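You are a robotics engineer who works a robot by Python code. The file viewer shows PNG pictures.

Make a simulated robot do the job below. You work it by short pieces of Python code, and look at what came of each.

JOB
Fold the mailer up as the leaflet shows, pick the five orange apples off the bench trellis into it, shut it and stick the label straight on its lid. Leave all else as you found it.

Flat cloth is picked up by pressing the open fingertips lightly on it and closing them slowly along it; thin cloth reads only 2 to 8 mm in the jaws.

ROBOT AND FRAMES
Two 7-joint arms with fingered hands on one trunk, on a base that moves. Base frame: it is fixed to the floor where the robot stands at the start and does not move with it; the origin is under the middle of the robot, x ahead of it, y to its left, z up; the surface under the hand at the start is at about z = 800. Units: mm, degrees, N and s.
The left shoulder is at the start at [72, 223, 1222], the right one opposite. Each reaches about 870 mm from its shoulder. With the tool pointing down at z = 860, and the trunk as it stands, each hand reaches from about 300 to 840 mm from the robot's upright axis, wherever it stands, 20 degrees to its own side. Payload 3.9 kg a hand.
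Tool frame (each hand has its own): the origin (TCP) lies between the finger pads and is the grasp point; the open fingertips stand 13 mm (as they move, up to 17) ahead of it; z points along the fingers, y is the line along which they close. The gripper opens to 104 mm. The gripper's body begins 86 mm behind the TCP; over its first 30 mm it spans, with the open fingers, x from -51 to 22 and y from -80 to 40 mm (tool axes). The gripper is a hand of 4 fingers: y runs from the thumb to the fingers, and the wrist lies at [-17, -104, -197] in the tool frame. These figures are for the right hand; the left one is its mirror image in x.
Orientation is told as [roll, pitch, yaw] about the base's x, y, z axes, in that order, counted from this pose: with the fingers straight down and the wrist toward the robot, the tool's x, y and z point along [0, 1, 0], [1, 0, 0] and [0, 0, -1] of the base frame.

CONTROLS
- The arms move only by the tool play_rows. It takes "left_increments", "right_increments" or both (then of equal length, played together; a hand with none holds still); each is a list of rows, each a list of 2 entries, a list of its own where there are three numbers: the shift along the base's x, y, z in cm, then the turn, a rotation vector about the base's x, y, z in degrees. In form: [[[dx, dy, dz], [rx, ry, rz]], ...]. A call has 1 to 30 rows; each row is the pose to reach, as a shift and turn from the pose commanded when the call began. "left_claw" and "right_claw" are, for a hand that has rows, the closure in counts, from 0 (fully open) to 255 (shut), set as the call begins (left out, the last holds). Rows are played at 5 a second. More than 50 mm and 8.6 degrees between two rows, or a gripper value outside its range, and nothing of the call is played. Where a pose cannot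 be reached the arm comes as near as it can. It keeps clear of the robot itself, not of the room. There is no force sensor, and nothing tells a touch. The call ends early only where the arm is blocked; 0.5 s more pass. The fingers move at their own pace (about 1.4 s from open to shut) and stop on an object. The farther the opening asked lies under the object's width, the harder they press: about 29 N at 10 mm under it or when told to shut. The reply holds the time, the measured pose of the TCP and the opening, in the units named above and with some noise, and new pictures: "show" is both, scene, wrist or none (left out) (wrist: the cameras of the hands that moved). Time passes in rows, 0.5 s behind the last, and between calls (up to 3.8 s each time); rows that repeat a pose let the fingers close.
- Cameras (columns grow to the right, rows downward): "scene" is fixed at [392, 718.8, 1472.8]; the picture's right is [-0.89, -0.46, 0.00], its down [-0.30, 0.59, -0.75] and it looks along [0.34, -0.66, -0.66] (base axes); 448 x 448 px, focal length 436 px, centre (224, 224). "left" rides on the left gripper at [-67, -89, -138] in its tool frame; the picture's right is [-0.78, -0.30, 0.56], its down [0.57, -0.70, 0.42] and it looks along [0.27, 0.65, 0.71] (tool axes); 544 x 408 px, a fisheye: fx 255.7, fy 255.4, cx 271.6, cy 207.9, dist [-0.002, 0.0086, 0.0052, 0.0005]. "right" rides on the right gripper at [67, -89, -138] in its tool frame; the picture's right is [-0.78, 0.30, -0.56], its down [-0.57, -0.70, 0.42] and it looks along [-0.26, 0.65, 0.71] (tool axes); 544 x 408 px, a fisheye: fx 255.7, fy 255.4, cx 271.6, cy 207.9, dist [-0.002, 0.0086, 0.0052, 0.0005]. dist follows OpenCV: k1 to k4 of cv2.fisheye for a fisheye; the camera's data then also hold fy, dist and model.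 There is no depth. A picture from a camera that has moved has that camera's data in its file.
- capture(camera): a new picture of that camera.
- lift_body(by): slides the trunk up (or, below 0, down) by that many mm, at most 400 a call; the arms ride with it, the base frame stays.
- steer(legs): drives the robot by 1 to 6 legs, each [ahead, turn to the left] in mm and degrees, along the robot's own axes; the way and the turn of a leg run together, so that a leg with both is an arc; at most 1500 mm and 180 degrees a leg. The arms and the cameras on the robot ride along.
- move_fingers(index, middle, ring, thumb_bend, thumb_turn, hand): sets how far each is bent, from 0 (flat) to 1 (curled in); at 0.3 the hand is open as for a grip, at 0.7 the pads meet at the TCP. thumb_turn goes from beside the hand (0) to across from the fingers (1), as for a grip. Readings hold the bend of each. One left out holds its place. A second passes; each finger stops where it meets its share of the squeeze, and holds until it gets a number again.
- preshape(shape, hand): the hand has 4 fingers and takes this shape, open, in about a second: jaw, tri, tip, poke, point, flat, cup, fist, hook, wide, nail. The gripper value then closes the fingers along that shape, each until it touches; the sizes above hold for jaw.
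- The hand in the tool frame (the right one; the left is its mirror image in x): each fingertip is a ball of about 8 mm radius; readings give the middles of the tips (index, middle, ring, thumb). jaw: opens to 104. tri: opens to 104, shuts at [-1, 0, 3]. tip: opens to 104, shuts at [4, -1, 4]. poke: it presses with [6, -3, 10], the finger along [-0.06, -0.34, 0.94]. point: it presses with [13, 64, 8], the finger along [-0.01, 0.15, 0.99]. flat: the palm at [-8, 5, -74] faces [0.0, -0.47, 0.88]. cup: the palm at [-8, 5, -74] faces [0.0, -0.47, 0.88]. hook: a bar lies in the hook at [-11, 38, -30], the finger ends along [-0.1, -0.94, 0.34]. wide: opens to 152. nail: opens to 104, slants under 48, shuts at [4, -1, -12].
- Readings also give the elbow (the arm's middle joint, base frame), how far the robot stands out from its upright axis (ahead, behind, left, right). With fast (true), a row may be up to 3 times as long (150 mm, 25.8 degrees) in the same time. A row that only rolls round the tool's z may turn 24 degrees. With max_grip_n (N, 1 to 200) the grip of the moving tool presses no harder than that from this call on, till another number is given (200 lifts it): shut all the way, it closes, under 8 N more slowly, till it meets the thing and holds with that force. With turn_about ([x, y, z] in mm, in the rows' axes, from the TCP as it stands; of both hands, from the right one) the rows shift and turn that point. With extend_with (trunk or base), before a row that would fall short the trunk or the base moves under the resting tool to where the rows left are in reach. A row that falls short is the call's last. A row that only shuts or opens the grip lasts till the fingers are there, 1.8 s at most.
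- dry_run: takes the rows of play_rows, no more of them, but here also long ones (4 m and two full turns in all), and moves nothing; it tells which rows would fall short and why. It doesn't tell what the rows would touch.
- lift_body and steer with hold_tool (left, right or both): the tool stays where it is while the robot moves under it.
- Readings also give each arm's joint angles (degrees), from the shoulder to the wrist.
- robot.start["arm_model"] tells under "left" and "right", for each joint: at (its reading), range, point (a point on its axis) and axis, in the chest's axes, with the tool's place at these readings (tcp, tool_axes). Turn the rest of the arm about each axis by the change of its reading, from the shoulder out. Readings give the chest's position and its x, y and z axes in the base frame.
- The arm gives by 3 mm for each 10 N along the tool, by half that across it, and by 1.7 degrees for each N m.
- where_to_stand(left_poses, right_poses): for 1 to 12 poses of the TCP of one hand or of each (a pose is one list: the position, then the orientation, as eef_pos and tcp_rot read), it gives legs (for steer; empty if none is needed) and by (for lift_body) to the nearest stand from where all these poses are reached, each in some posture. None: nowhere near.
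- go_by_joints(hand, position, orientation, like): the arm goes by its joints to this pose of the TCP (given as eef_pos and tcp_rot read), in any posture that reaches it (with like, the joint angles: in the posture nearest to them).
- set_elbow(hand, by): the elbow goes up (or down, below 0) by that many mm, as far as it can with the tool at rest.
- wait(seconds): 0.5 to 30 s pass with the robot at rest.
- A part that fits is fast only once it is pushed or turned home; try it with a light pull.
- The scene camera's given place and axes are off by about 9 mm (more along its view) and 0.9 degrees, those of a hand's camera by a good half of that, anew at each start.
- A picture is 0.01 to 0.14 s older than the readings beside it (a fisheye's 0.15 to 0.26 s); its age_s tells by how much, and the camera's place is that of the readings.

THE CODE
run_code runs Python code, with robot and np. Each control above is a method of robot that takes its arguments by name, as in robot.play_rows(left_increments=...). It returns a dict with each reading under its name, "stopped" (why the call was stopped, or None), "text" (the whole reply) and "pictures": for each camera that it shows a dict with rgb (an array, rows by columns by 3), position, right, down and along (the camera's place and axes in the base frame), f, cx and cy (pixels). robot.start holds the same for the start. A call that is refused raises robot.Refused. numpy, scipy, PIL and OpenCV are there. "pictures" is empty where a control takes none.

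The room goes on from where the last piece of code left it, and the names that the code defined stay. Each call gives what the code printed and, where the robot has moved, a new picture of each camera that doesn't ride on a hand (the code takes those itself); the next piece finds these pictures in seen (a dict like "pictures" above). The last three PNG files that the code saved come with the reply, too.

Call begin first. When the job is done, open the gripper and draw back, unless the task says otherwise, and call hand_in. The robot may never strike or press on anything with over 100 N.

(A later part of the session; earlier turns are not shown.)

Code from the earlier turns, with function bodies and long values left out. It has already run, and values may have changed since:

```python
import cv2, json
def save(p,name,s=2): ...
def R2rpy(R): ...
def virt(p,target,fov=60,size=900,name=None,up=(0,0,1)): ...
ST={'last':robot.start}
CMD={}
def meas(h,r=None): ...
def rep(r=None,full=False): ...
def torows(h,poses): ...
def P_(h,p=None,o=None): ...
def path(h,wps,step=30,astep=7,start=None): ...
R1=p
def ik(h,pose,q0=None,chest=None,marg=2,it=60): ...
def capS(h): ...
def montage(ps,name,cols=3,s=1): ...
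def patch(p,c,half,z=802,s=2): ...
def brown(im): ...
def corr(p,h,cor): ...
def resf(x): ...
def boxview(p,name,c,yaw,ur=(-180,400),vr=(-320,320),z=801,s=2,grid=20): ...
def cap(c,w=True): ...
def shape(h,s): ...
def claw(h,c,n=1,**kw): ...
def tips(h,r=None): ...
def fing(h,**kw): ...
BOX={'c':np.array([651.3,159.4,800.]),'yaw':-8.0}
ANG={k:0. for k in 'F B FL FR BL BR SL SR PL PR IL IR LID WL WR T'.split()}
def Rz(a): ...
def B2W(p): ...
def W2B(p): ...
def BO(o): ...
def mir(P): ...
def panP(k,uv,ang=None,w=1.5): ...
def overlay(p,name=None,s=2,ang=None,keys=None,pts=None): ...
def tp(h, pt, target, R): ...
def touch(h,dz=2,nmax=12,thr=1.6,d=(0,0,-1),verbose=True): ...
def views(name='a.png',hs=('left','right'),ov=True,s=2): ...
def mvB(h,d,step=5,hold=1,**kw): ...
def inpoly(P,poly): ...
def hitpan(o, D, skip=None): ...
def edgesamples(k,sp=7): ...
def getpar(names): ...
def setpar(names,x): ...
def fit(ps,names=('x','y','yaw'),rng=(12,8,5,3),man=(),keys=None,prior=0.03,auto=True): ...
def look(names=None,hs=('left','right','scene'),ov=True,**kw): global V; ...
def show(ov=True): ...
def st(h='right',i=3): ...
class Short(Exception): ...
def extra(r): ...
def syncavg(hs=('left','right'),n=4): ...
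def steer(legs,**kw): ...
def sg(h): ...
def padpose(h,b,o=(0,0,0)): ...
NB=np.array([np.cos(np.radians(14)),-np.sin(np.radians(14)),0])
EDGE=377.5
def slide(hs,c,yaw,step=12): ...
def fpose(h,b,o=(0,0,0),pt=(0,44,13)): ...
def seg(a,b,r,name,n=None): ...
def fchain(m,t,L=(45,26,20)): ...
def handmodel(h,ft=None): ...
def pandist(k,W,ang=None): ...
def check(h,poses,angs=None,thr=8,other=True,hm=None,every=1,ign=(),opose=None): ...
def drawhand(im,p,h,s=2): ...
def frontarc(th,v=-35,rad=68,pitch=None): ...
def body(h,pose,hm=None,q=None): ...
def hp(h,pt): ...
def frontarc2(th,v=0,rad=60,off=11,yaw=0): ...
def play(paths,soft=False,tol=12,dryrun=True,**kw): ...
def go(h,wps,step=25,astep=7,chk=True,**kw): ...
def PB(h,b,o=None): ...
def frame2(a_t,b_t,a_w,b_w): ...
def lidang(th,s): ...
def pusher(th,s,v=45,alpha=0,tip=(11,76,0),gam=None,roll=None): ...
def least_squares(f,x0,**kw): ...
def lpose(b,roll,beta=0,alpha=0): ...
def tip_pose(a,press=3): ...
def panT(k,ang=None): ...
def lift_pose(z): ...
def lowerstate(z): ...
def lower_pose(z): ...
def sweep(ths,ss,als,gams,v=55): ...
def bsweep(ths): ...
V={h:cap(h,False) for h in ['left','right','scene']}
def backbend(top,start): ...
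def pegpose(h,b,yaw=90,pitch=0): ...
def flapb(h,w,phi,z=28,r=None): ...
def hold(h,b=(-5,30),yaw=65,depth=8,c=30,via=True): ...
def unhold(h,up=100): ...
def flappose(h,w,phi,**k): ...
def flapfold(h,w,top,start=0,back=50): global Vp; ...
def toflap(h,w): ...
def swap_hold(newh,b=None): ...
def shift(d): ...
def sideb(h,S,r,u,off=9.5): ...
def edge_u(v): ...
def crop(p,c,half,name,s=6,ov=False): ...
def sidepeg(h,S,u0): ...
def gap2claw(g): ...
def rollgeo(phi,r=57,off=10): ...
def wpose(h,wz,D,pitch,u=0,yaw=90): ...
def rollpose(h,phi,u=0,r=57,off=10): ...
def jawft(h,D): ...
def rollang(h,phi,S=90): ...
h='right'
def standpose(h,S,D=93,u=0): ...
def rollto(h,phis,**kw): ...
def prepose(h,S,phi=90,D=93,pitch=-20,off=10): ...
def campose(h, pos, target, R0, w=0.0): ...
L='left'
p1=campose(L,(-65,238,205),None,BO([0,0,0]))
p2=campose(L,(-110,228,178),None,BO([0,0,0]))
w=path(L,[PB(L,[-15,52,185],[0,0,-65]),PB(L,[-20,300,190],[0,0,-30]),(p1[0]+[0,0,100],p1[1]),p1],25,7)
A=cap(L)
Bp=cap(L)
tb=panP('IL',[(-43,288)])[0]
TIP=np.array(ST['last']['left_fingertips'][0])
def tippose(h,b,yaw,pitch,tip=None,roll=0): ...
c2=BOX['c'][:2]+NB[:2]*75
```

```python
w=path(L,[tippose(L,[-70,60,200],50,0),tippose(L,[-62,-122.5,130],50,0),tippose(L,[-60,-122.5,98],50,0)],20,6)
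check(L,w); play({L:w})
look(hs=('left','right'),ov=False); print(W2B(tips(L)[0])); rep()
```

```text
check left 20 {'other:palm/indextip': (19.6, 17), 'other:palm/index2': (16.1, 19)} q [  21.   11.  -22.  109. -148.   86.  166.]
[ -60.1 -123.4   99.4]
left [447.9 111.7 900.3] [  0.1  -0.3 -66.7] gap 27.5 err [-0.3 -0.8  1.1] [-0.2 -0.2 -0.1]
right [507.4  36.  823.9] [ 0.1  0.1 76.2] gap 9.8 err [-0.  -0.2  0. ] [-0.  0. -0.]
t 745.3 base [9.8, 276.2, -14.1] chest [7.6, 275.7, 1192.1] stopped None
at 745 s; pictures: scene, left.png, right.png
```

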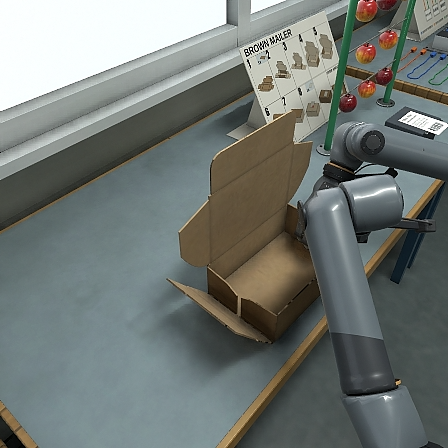

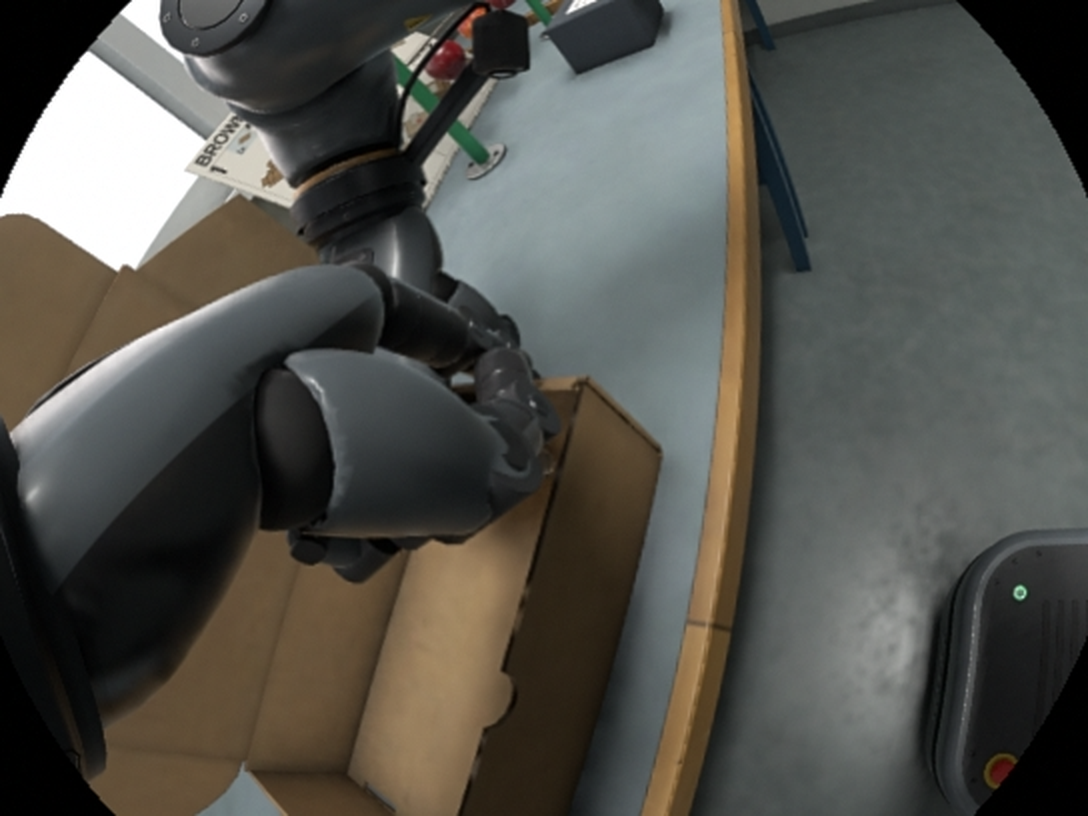

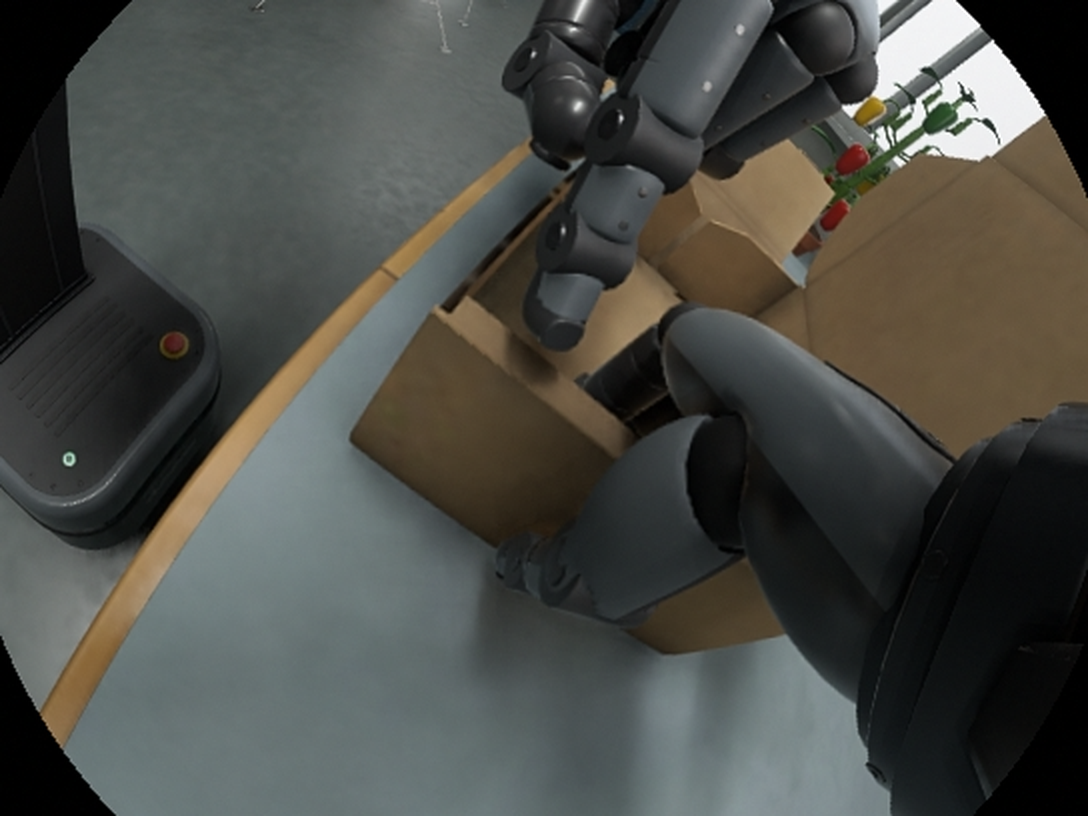

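```python
R0=cap('right')
go(L,[tippose(L,[-60,-120.5,95],50,0)],chk=False)
for z in (92,90,88,86,84):
    go(L,[tippose(L,[-60,-120.5,z],50,0)],step=2,chk=False)
    print(z,np.round(W2B(tips(L)[0]),1),np.round(meas(L)[0]-CMD[L][0],1),ST['last']['left_fingertips'][0])
R1=cap('right')
montage([crop(R0,(255,175),50,None,s=9),crop(R1,(255,175),50,None,s=9)],'a.png',cols=2); rep()
```

```text
Traceback (most recent call last):
  File "code117", line 2, in <module>
    go(L,[tippose(L,[-60,-120.5,95],50,0)],chk=False)
          ~~~~~~~^^^^^^^^^^^^^^^^^^^^^^^^
  File "code114", line 5, in tippose
    def tippose(h,b,yaw,pitch,tip=None,roll=0): return tp(h,TIP if tip is None else tip,B2W(b),BO([roll,pitch,-sg(h)*yaw]))
                                                                                               ~~^^^^^^^^^^^^^^^^^^^^^^^^^
  File "code15", line 7, in BO
    def BO(o): return Rz(BOX['yaw'])@rpy2R(o)
                                     ~~~~~^^^
  File "code2", line 7, in rpy2R
    def rpy2R(o): return Rot.from_euler('xyz',o,degrees=True).as_matrix()@R0
                         ~~~~~~~~~~~~~~~~~~~~~~~~~~~~~~~~~~~~~~~~~~~~~~~~^~~
ValueError: matmul: Input operand 1 does not have enough dimensions (has 0, gufunc core with signature (n?,k),(k,m?)->(n?,m?) requires 1)
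at 746 s; pictures: scene
```

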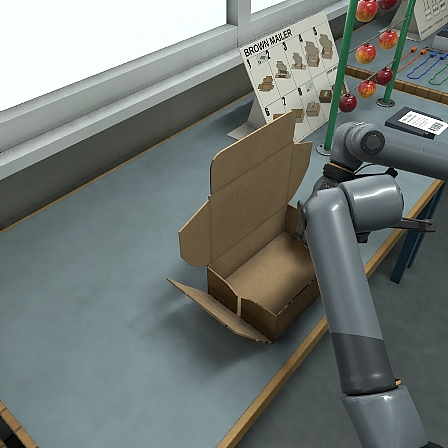

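```python
imA=R0; R0=np.array([[0,1,0],[1,0,0],[0,0,-1.]])
print(R2rpy(CMD[L][1]))
go(L,[tippose(L,[-60,-120.5,95],50,0)],chk=False)
for z in (92,90,88,86,84):
    go(L,[tippose(L,[-60,-120.5,z],50,0)],step=2,chk=False)
    print(z,np.round(W2B(tips(L)[0]),1),np.round(meas(L)[0]-CMD[L][0],1),ST['last']['left_fingertips'][0])
imB=cap('right')
montage([crop(imA,(255,175),50,None,s=9),crop(imB,(255,175),50,None,s=9)],'a.png',cols=2); rep()
```

```text
[  0.    0.  -66.6]
92 [ -61.3 -119.9   93.8] [-0.7  1.   1.5] [-12.8, 62.9, 1.2]
90 [ -61.1 -120.6   90.9] [-0.9  0.2  0.6] [-12.8, 62.9, 1.2]
88 [ -59.4 -124.6   90.8] [-1.6 -0.4  0. ] [-13.1, 66.8, -1.3]
86 [ -60.  -122.    88.5] [-0.8 -0.7  1.6] [-12.4, 63.8, 1.2]
84 [ -57.1 -127.3   88.5] [-1.7 -0.5  0.5] [-13.0, 70.3, -2.3]
left [446.1 111.5 889.5] [  0.1  -1.  -67. ] gap 26.7 err [-2.7 -3.   4.3] [-0.9 -0.5 -0.4]
right [506.6  36.9 824.2] [ 0.1  0.  76.2] gap 9.6 err [-0.8  0.7  0.3] [ 0.1 -0.  -0. ]
t 750.5 base [9.8, 276.2, -14.1] chest [6.8, 274.9, 1191.0] stopped None
at 751 s; pictures: scene, a.png
```

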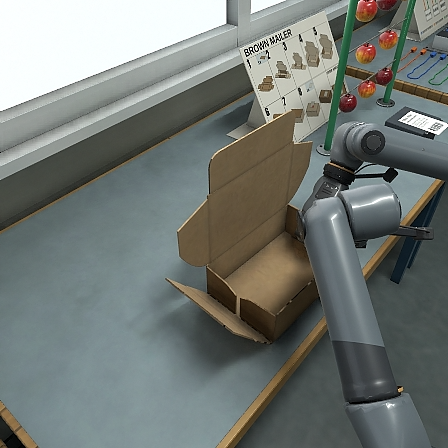

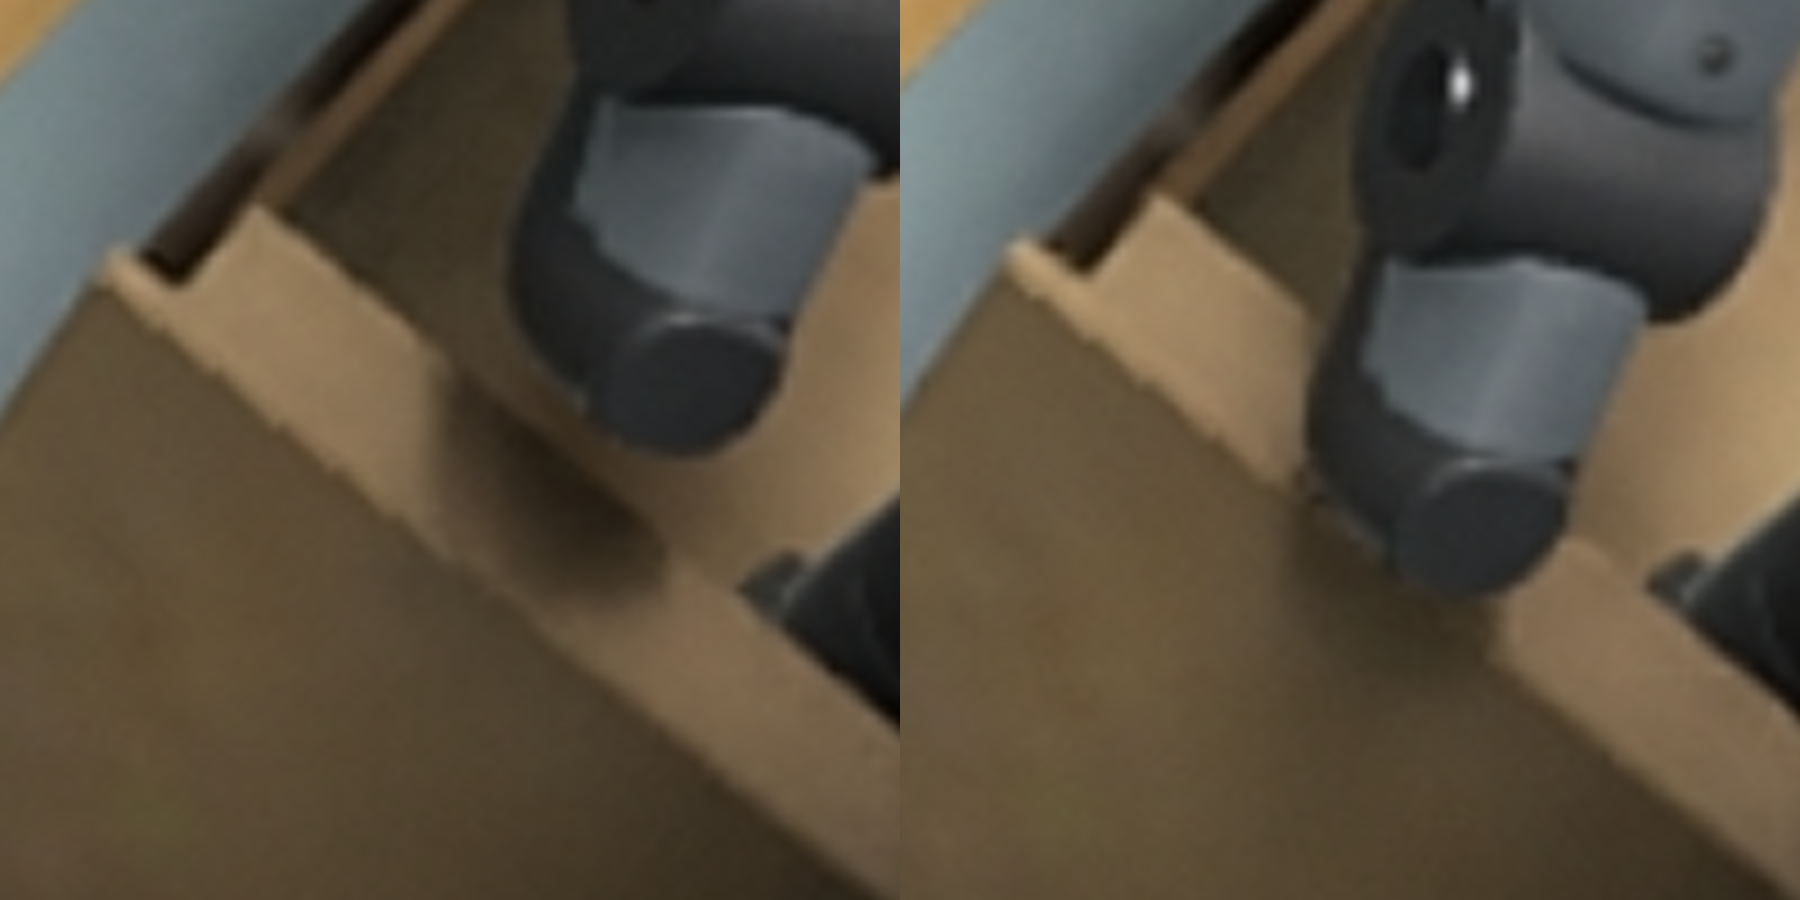

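```python
claw(h,255,6); rep()
for c in (236,228,220,210,195,170): claw(h,c,2); print(c,[round(v,1) for v in (ST['last']['right_fingertips'][1][1],ST['last']['right_fingertips'][3][1])])
robot.wait(seconds=1)
look(hs=('left','right'),ov=False); rep()
```

```text
left [446.7 113.8 886.1] [  0.1  -0.4 -66.9] gap 30.2 err [-2.1 -0.7  0.9] [-0.3 -0.2 -0.3]
right [506.9  37.2 823.9] [ 0.1  0.  76.3] gap 6.4 err [-0.5  1.   0. ] [ 0.1 -0.   0.1]
t 752.6 base [9.8, 276.2, -14.1] chest [7.3, 275.2, 1190.9] stopped None
236 [12.9, -11.2]
228 [13.7, -11.2]
220 [14.7, -13.0]
210 [16.9, -14.8]
195 [20.4, -21.4]
170 [24.9, -25.8]
left [448.2 113.8 886.7] [  0.1  -0.3 -67. ] gap 29.8 err [-0.6 -0.7  1.5] [-0.2 -0.2 -0.4]
right [507.2  37.2 824.2] [ 0.1  0.  76.3] gap 32.8 err [-0.2  1.   0.3] [ 0.1 -0.   0.1]
t 760.1 base [9.8, 276.2, -14.1] chest [7.5, 274.0, 1191.3] stopped None
at 760 s; pictures: scene, left.png, right.png
```

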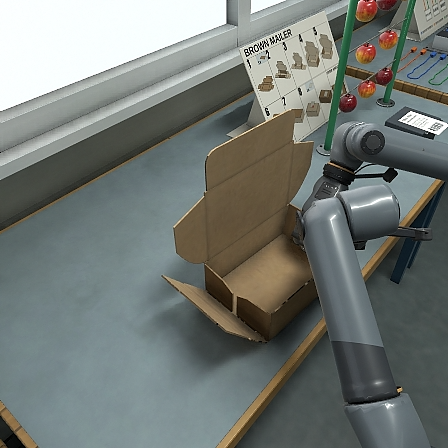

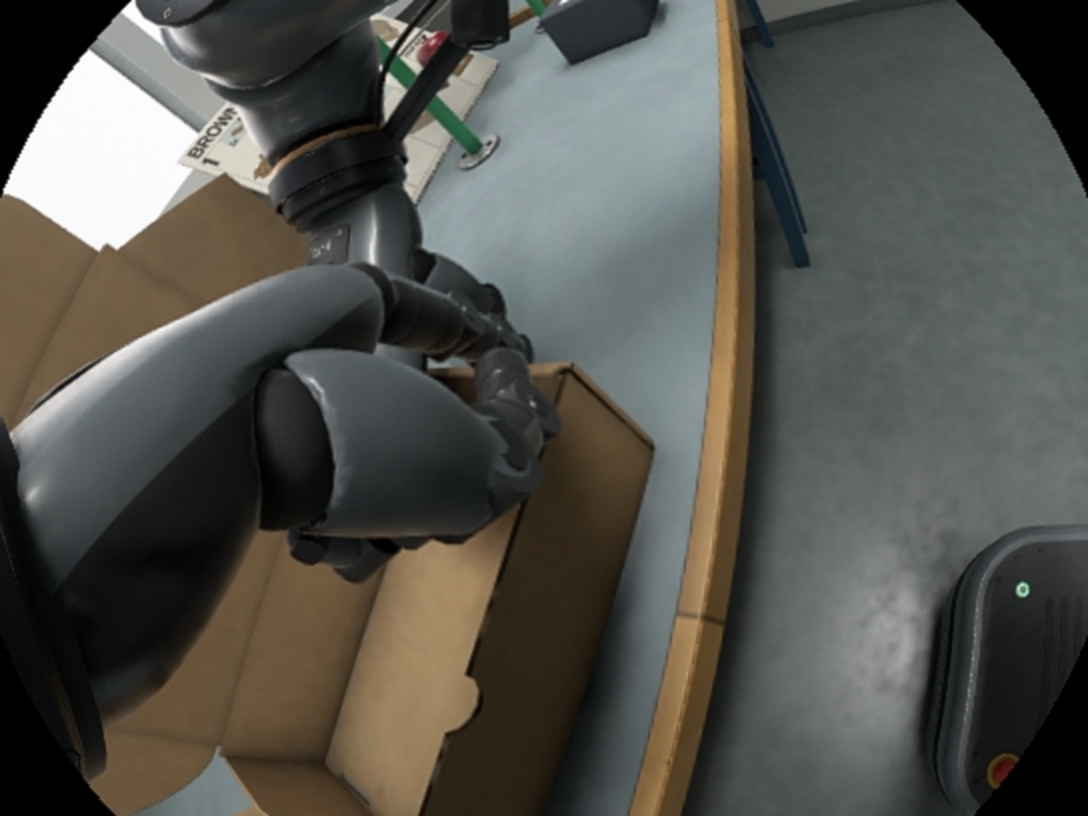

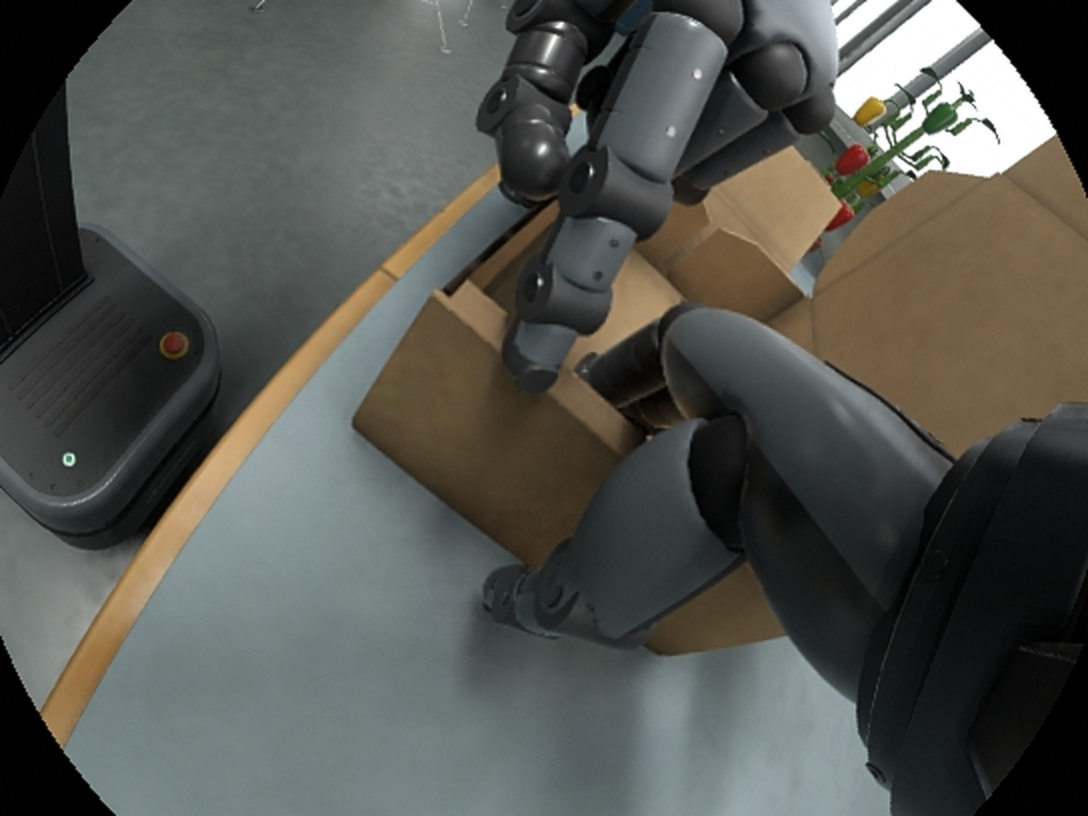

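```python
mvB(L,[0,0,25],step=8,hold=0)
go(L,[PB(L,[-40,20,130],[0,0,-60]),PB(L,[-30,30,100],[0,-10,-65])])
look(hs=('left','scene'),ov=False); rep()
virt(V['left'],B2W([0,-118,20]),45,900,'a.png')
```

```text
check left 7 {'other:palm/indextip': (-0.9, 1), 'other:middle1/indextip': (37.3, 5)} q [  20.   19.   -9.   95. -122.   79.  133.]
left [534.  187.8 899.7] [ -0.1 -10.  -81.5] gap 29.4 err [ 0.2  0.5 -0.3] [-0.   0.1  0.1]
right [507.1  37.2 824.1] [ 0.1  0.  76.3] gap 33.6 err [-0.3  1.   0.2] [ 0.1 -0.   0.1]
t 763.8 base [9.8, 276.2, -14.1] chest [7.6, 274.6, 1189.0] stopped None
at 764 s; pictures: scene, left.png, scene.png, a.png
```

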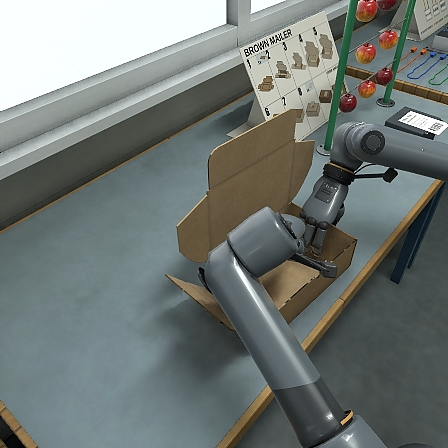

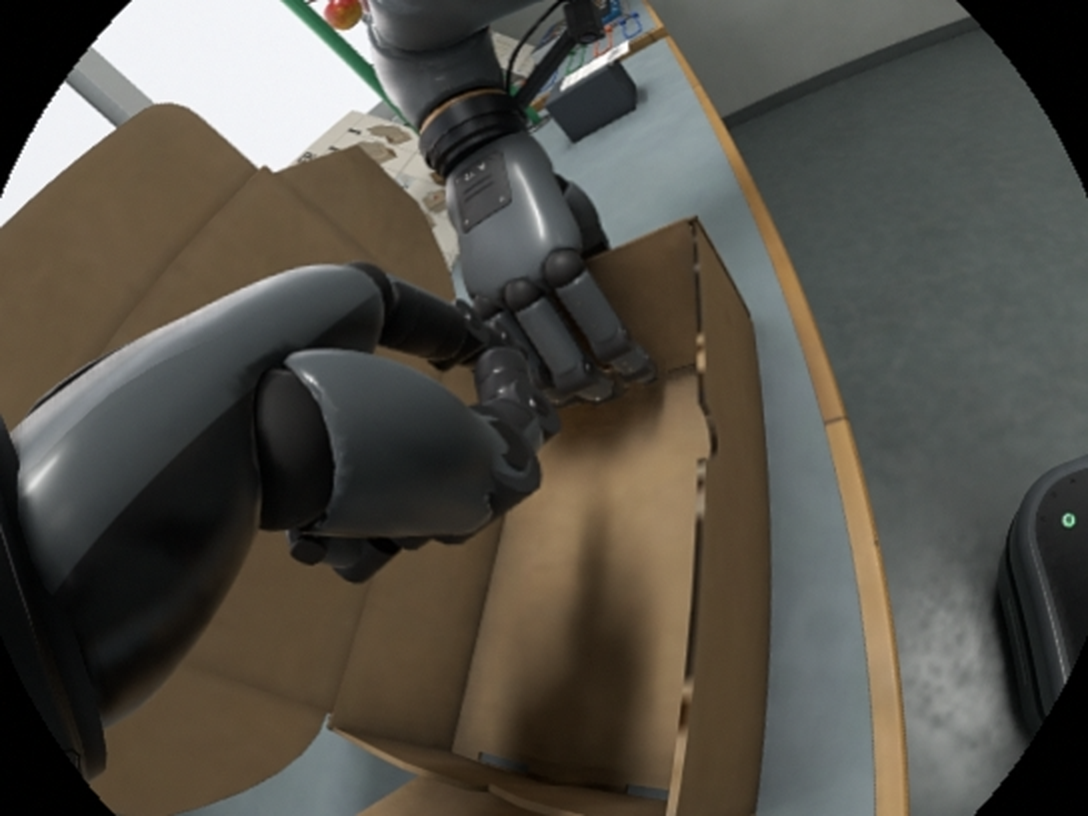

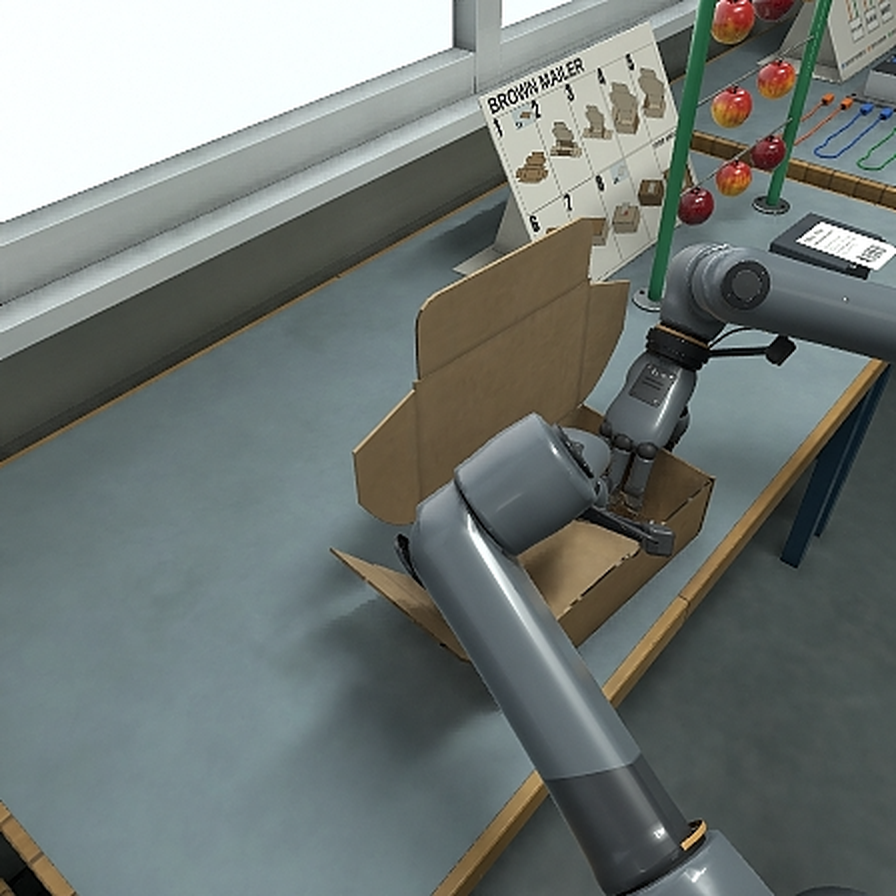

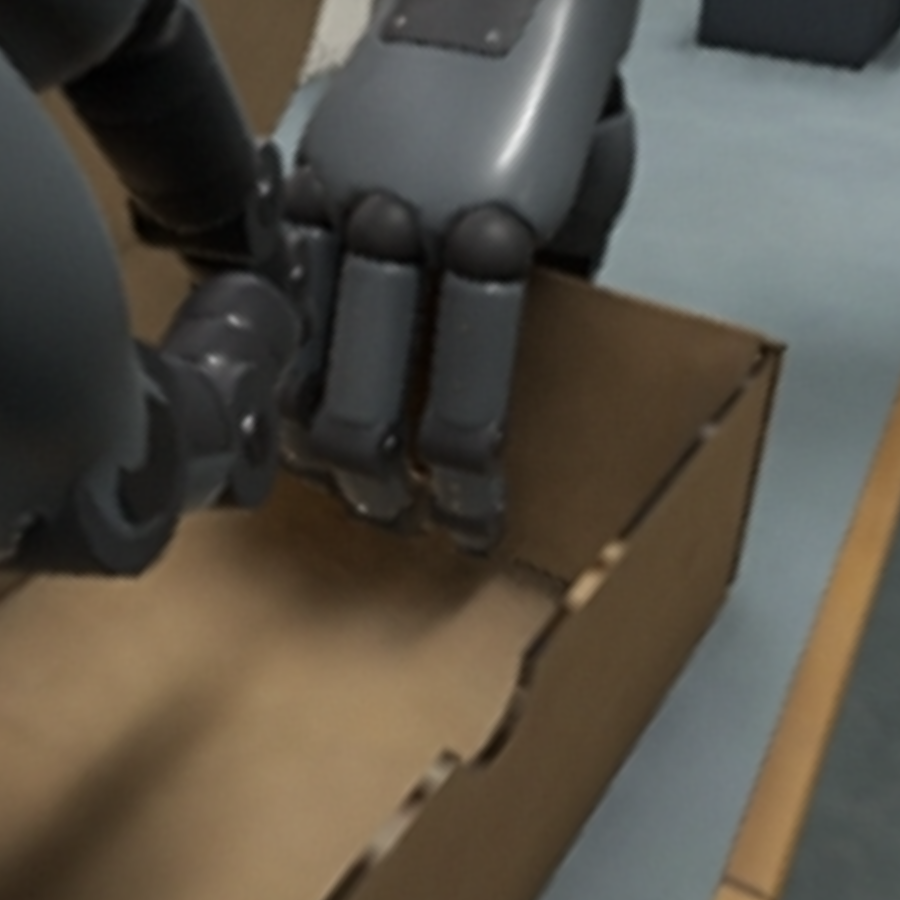

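```python
claw(h,110,2)
mvB(h,[0,0,100],step=12)
shape(h,'tip'); print(ST['last']['right_fingertips'],ST['last']['right_finger bends'] if 'right_finger bends' in ST['last'] else '')
ANG.update(SR=82,PR=75,IR=70)
look(['x','y','yaw'],hs=('left','right','scene'),rng=(6,3),keys=['LID','T','WL','WR','F','base','SL','IL','B'],ov=False); rep(full=True)
```

```text
[[12.4, 58.3, 2.9], [-11.0, -2.6, -40.3], [-30.2, -6.9, -51.6], [0.4, -59.9, 1.1]] 
fit {'x': 555.5, 'y': 150.6, 'yaw': -18.6} med res 0.54 {'LID': 3, 'T': 46, 'WL': 38, 'WR': 27, 'F': 65, 'base': 62, 'SL': 14, 'B': 3, 'IL': 25}
left [534.1 187.8 899.8] [ -0.1 -10.  -81.5] gap 29.4 err [ 0.3  0.5 -0.2] [-0.   0.1  0.1]
   j [20.3, 18.4, -8.2, 95.6, -122.0, 79.9, 132.9] elb [278.9, 518.6, 940.0] bend [0.25, 1.0, 1.0, 1.0, 0.87] tips [[-12.9, 65.5, 0.3], [10.2, -6.8, -56.3], [29.9, -8.9, -61.0], [-19.2, 31.4, -25.5]]
right [507.2  35.2 925. ] [ 0.1  0.  76.3] gap 96.6 err [-0.2 -1.   1.1] [ 0.1 -0.   0.1]
   j [34.2, 36.8, -22.4, 103.5, 79.2, -90.0, -43.8] elb [168.7, -144.1, 1015.9] bend [0.31, 0.93, 0.95, 0.35, 0.98] tips [[12.4, 58.3, 2.9], [-10.1, -3.3, -46.4], [-29.8, -7.1, -54.4], [0.4, -59.9, 1.1]]
t 768.6 base [9.8, 276.2, -14.1] chest [7.6, 274.5, 1189.1] stopped None
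at 769 s; pictures: scene, left.png, right.png, scene.png
```

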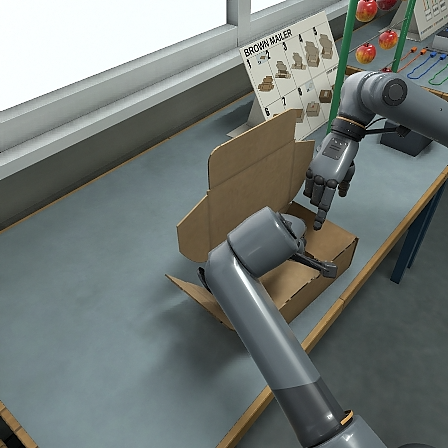

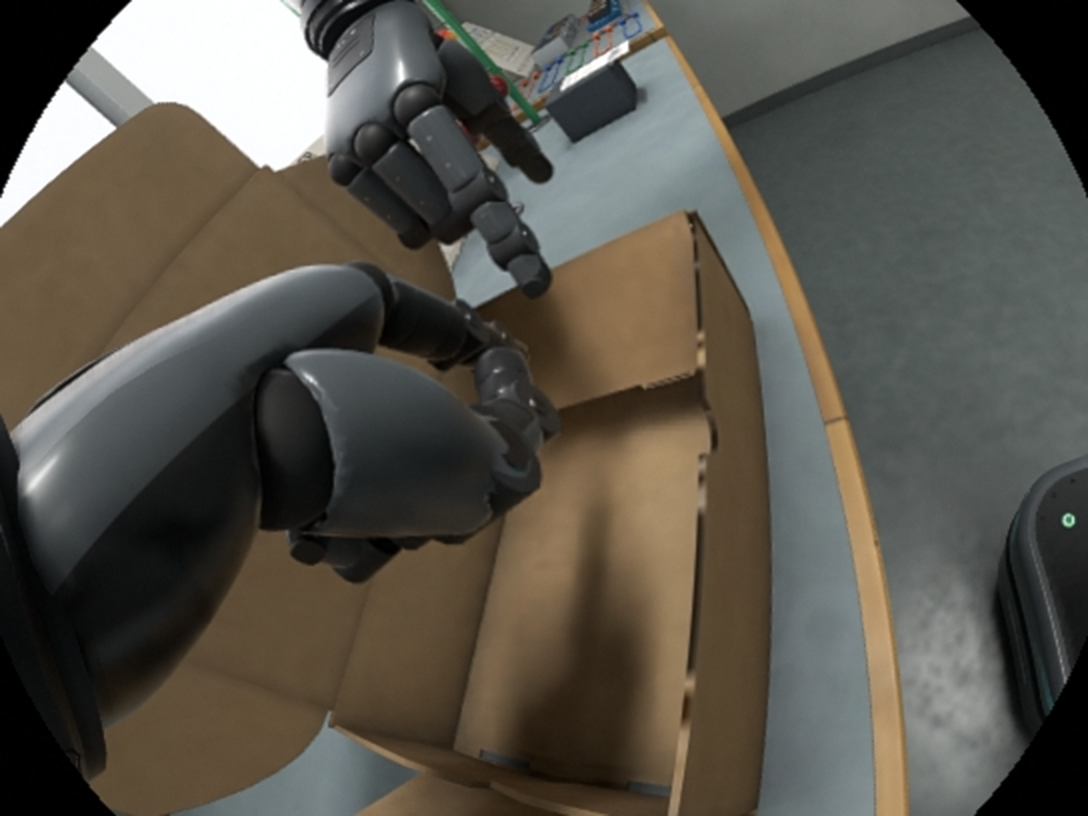

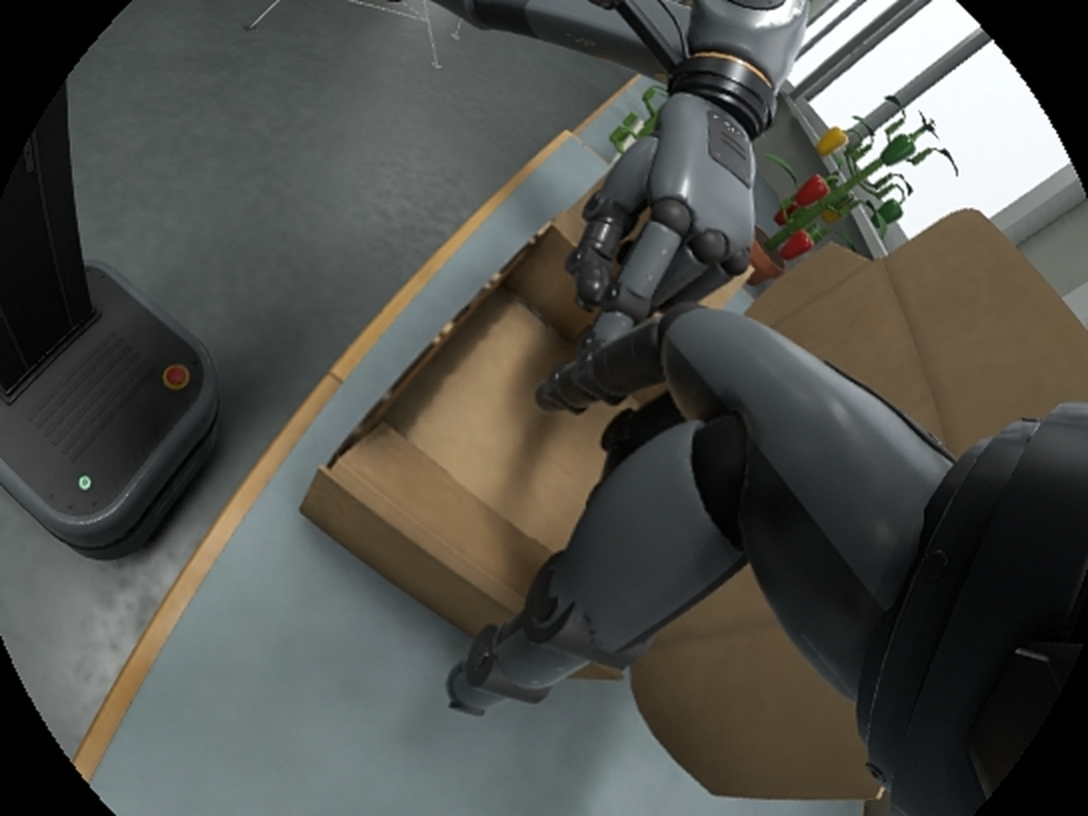

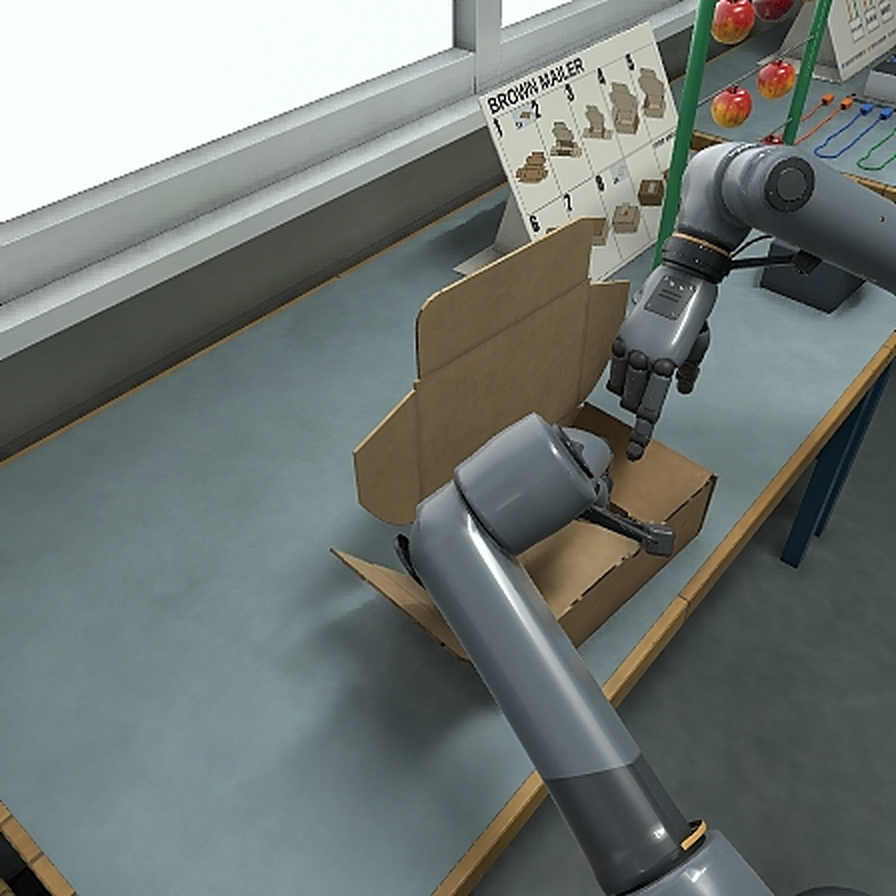

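```python
go(L,[PB(L,[-12,52,125],[0,0,-65])]); shape(L,'jaw'); hold(L,(-8,52),depth=6)
claw(h,70,2)
go(h,[PB(h,[-4,-112,100],[0,0,90]),PB(h,[-4,-113,60],[0,0,90])],step=12,chk=False)
for v,c in ((-115,120),(-118,160),(-120,195),(-122,220)):
    play({h:path(h,[PB(h,[-4,v,58],[0,0,90])],step=2)*2},right_claw=c)
    print(c,np.round([W2B(t) for t in tips(h)],0).tolist())
for z in (54,51,48,45,42):
    go(h,[PB(h,[-4,-122,z],[0,0,90])],step=2,chk=False); e=meas(h)[0]-CMD[h][0]; print(z,np.round(e,1),ST['last']['right_fingertips'][1])
    if e[2]>3.5: break
look(hs=('left','right'),ov=False); rep()
```

```text
check left 2 {'other:indextip/indextip': (31.4, 0)} q [  31.   22.   -9.   89. -124.   89.  136.]
check left 5 {'base/indextip': (6.2, 4), 'base/middletip': (6.6, 4), 'IL/fore': (0.9, 4), 'IL/wrist': (5.9, 4)} q [  25.   19.  -12.   81. -126.   78.  126.]
120 [[-13.0, -82.0, 56.0], [8.0, -119.0, 105.0], [27.0, -123.0, 114.0], [-4.0, -150.0, 57.0]]
160 [[-12.0, -97.0, 54.0], [7.0, -121.0, 106.0], [27.0, -126.0, 115.0], [-4.0, -143.0, 55.0]]
195 [[-11.0, -116.0, 57.0], [8.0, -125.0, 111.0], [27.0, -128.0, 119.0], [-3.0, -138.0, 56.0]]
220 [[-12.0, -117.0, 56.0], [8.0, -127.0, 113.0], [26.0, -128.0, 120.0], [-4.0, -137.0, 56.0]]
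54 [0.1 0.8 1.6] [-11.5, -2.6, -56.5]
51 [-0.6  0.4  1.7] [-11.3, -2.9, -56.5]
48 [1.5 0.1 6.3] [-10.6, -3.8, -55.1]
left [563.9 202.4 814.3] [  0.3  -0.8 -83.5] gap 85.7 err [-0.6 -0.   5.3] [-0.8 -0.4  0.1]
right [513.1  36.1 852.9] [-0.5  0.1 71.5] gap 15.0 err [ 0.4 -0.2  4.9] [-0.3 -0.4  0.1]
t 789.4 base [9.8, 276.2, -14.1] chest [5.4, 274.8, 1191.2] stopped None
at 789 s; pictures: scene, left.png, right.png
```

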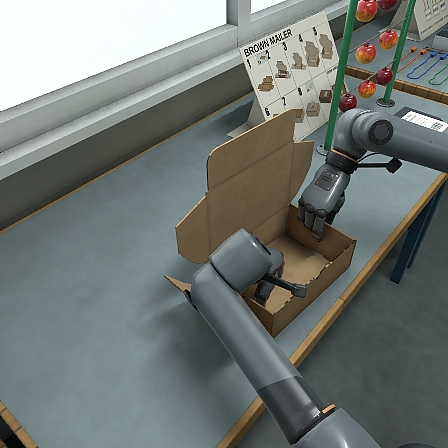

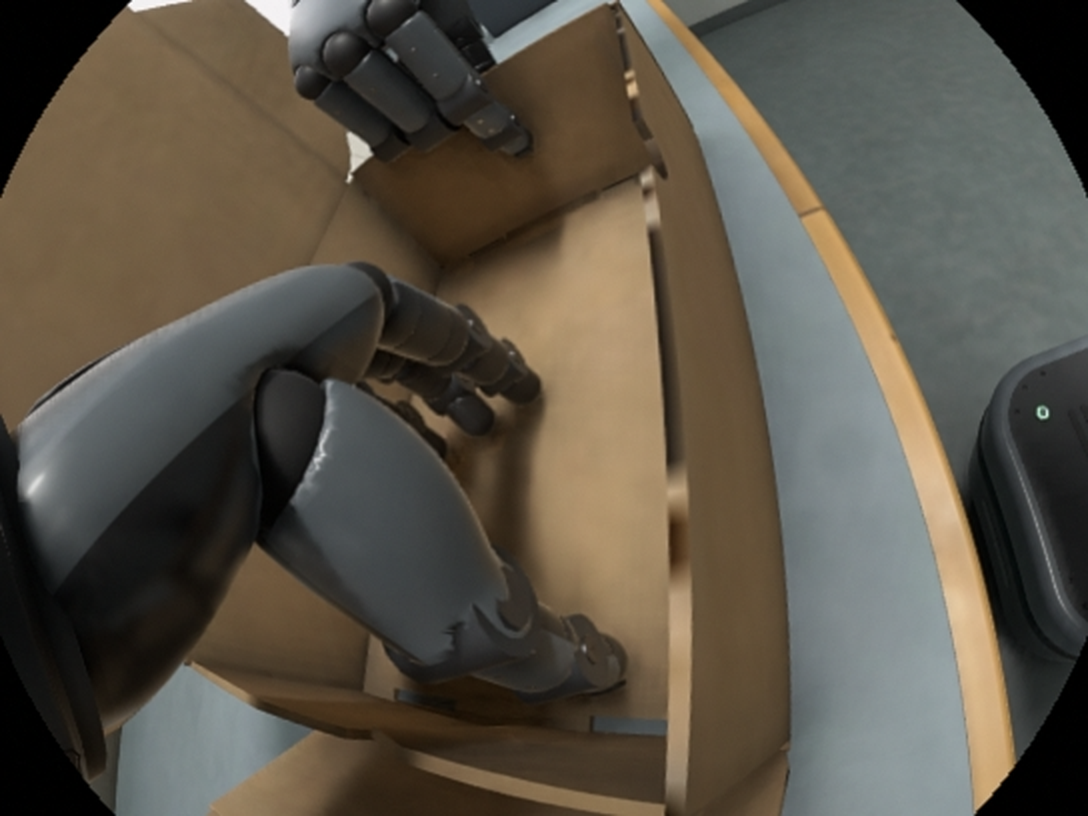

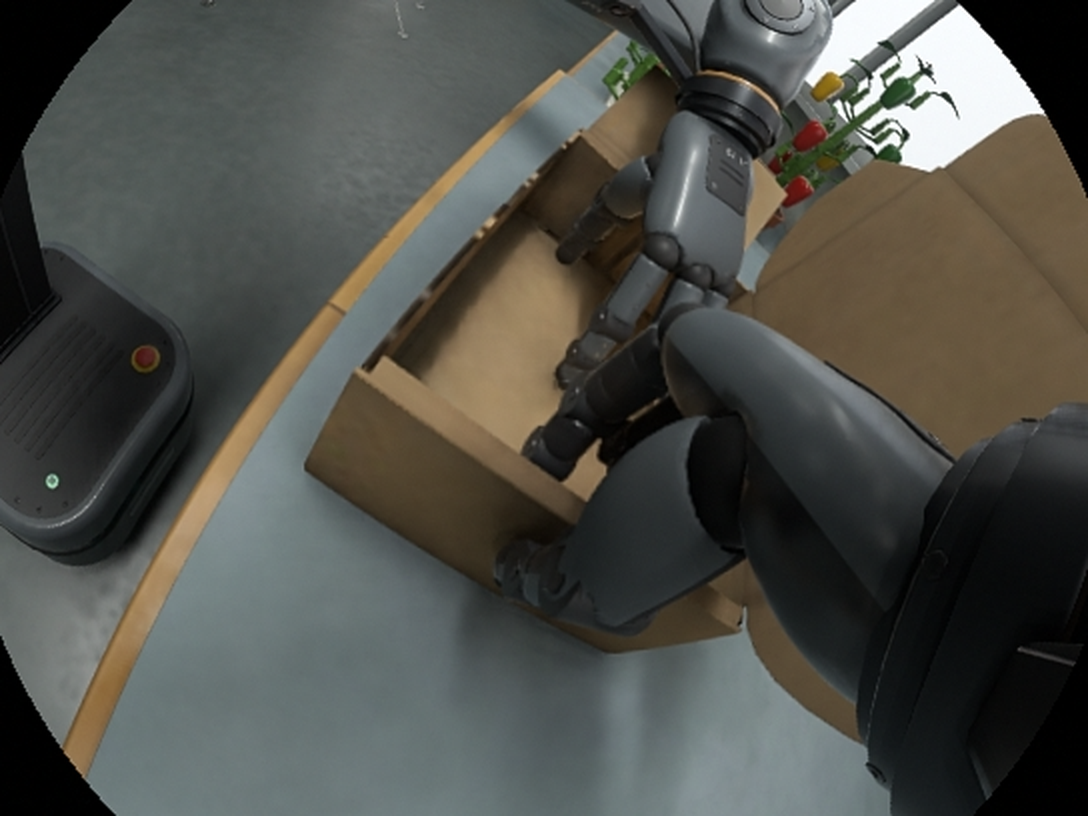

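```python
def avgcap(c,n=3,g=0.8):
    Ls=[cap(c,w=(i==0)) for i in range(n)]; a=dict(Ls[0]); a['rgb']=np.clip(np.mean([p['rgb'].astype(float) for p in Ls],0)**g*255**(1-g)*1.1,0,255).astype(np.uint8); return a
def footcrop(p,s=8): 
    im=cv2.resize(p['rgb'],None,fx=s,fy=s,interpolation=cv2.INTER_CUBIC); return im[75*s:145*s,210*s:330*s]
ims=[footcrop(avgcap('left'))]
for c in (232,255):
    claw(h,c,4); rep(); ims.append(footcrop(avgcap('left')))
for c in (232,215,180): 
    claw(h,c,4); rep(); ims.append(footcrop(avgcap('left')))
montage(ims,'a.png',cols=2)
```

```text
left [563.5 202.6 814.8] [  0.2  -0.9 -83.5] gap 88.4 err [-1.   0.2  5.8] [-0.9 -0.3  0.1]
right [512.9  36.2 853.1] [-0.4  0.  71.4] gap 11.2 err [ 0.2 -0.1  5.1] [-0.1 -0.4  0. ]
t 791.7 base [9.8, 276.2, -14.1] chest [6.4, 275.6, 1191.5] stopped None
left [563.4 202.6 814.8] [  0.2  -1.  -83.5] gap 88.4 err [-1.1  0.2  5.8] [-1.  -0.3  0.1]
right [512.7  35.8 852.7] [-0.3  0.3 71.3] gap 8.4 err [-0.  -0.5  4.7] [-0.4 -0.2 -0.1]
t 793.3 base [9.8, 276.2, -14.1] chest [6.2, 275.5, 1191.5] stopped None
left [563.4 202.5 814.4] [  0.4  -0.7 -83.6] gap 87.2 err [-1.1  0.1  5.4] [-0.7 -0.5  0. ]
right [514.2  35.6 852.5] [-0.6  0.  71.6] gap 9.1 err [ 1.5 -0.7  4.5] [-0.2 -0.6  0.2]
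t 795.1 base [9.8, 276.2, -14.1] chest [6.5, 275.6, 1191.5] stopped None
left [563.4 202.6 814.6] [  0.4  -0.9 -83.5] gap 87.8 err [-1.1  0.2  5.6] [-0.8 -0.5  0.1]
right [513.7  36.5 853.1] [-0.5 -0.2 71.5] gap 17.5 err [1.  0.2 5.1] [ 0.  -0.5  0.1]
t 797.7 base [9.8, 276.2, -14.1] chest [6.6, 275.8, 1191.5] stopped None
left [563.3 202.5 814.6] [  0.3  -0.8 -83.6] gap 87.0 err [-1.2  0.1  5.6] [-0.8 -0.4  0. ]
right [514.4  38.8 852.3] [-0.6 -0.1 71.6] gap 29.6 err [1.7 2.5 4.3] [-0.1 -0.6  0.2]
t 799.9 base [9.8, 276.2, -14.1] chest [6.9, 276.0, 1191.5] stopped None
at 800 s; pictures: scene, a.png
```

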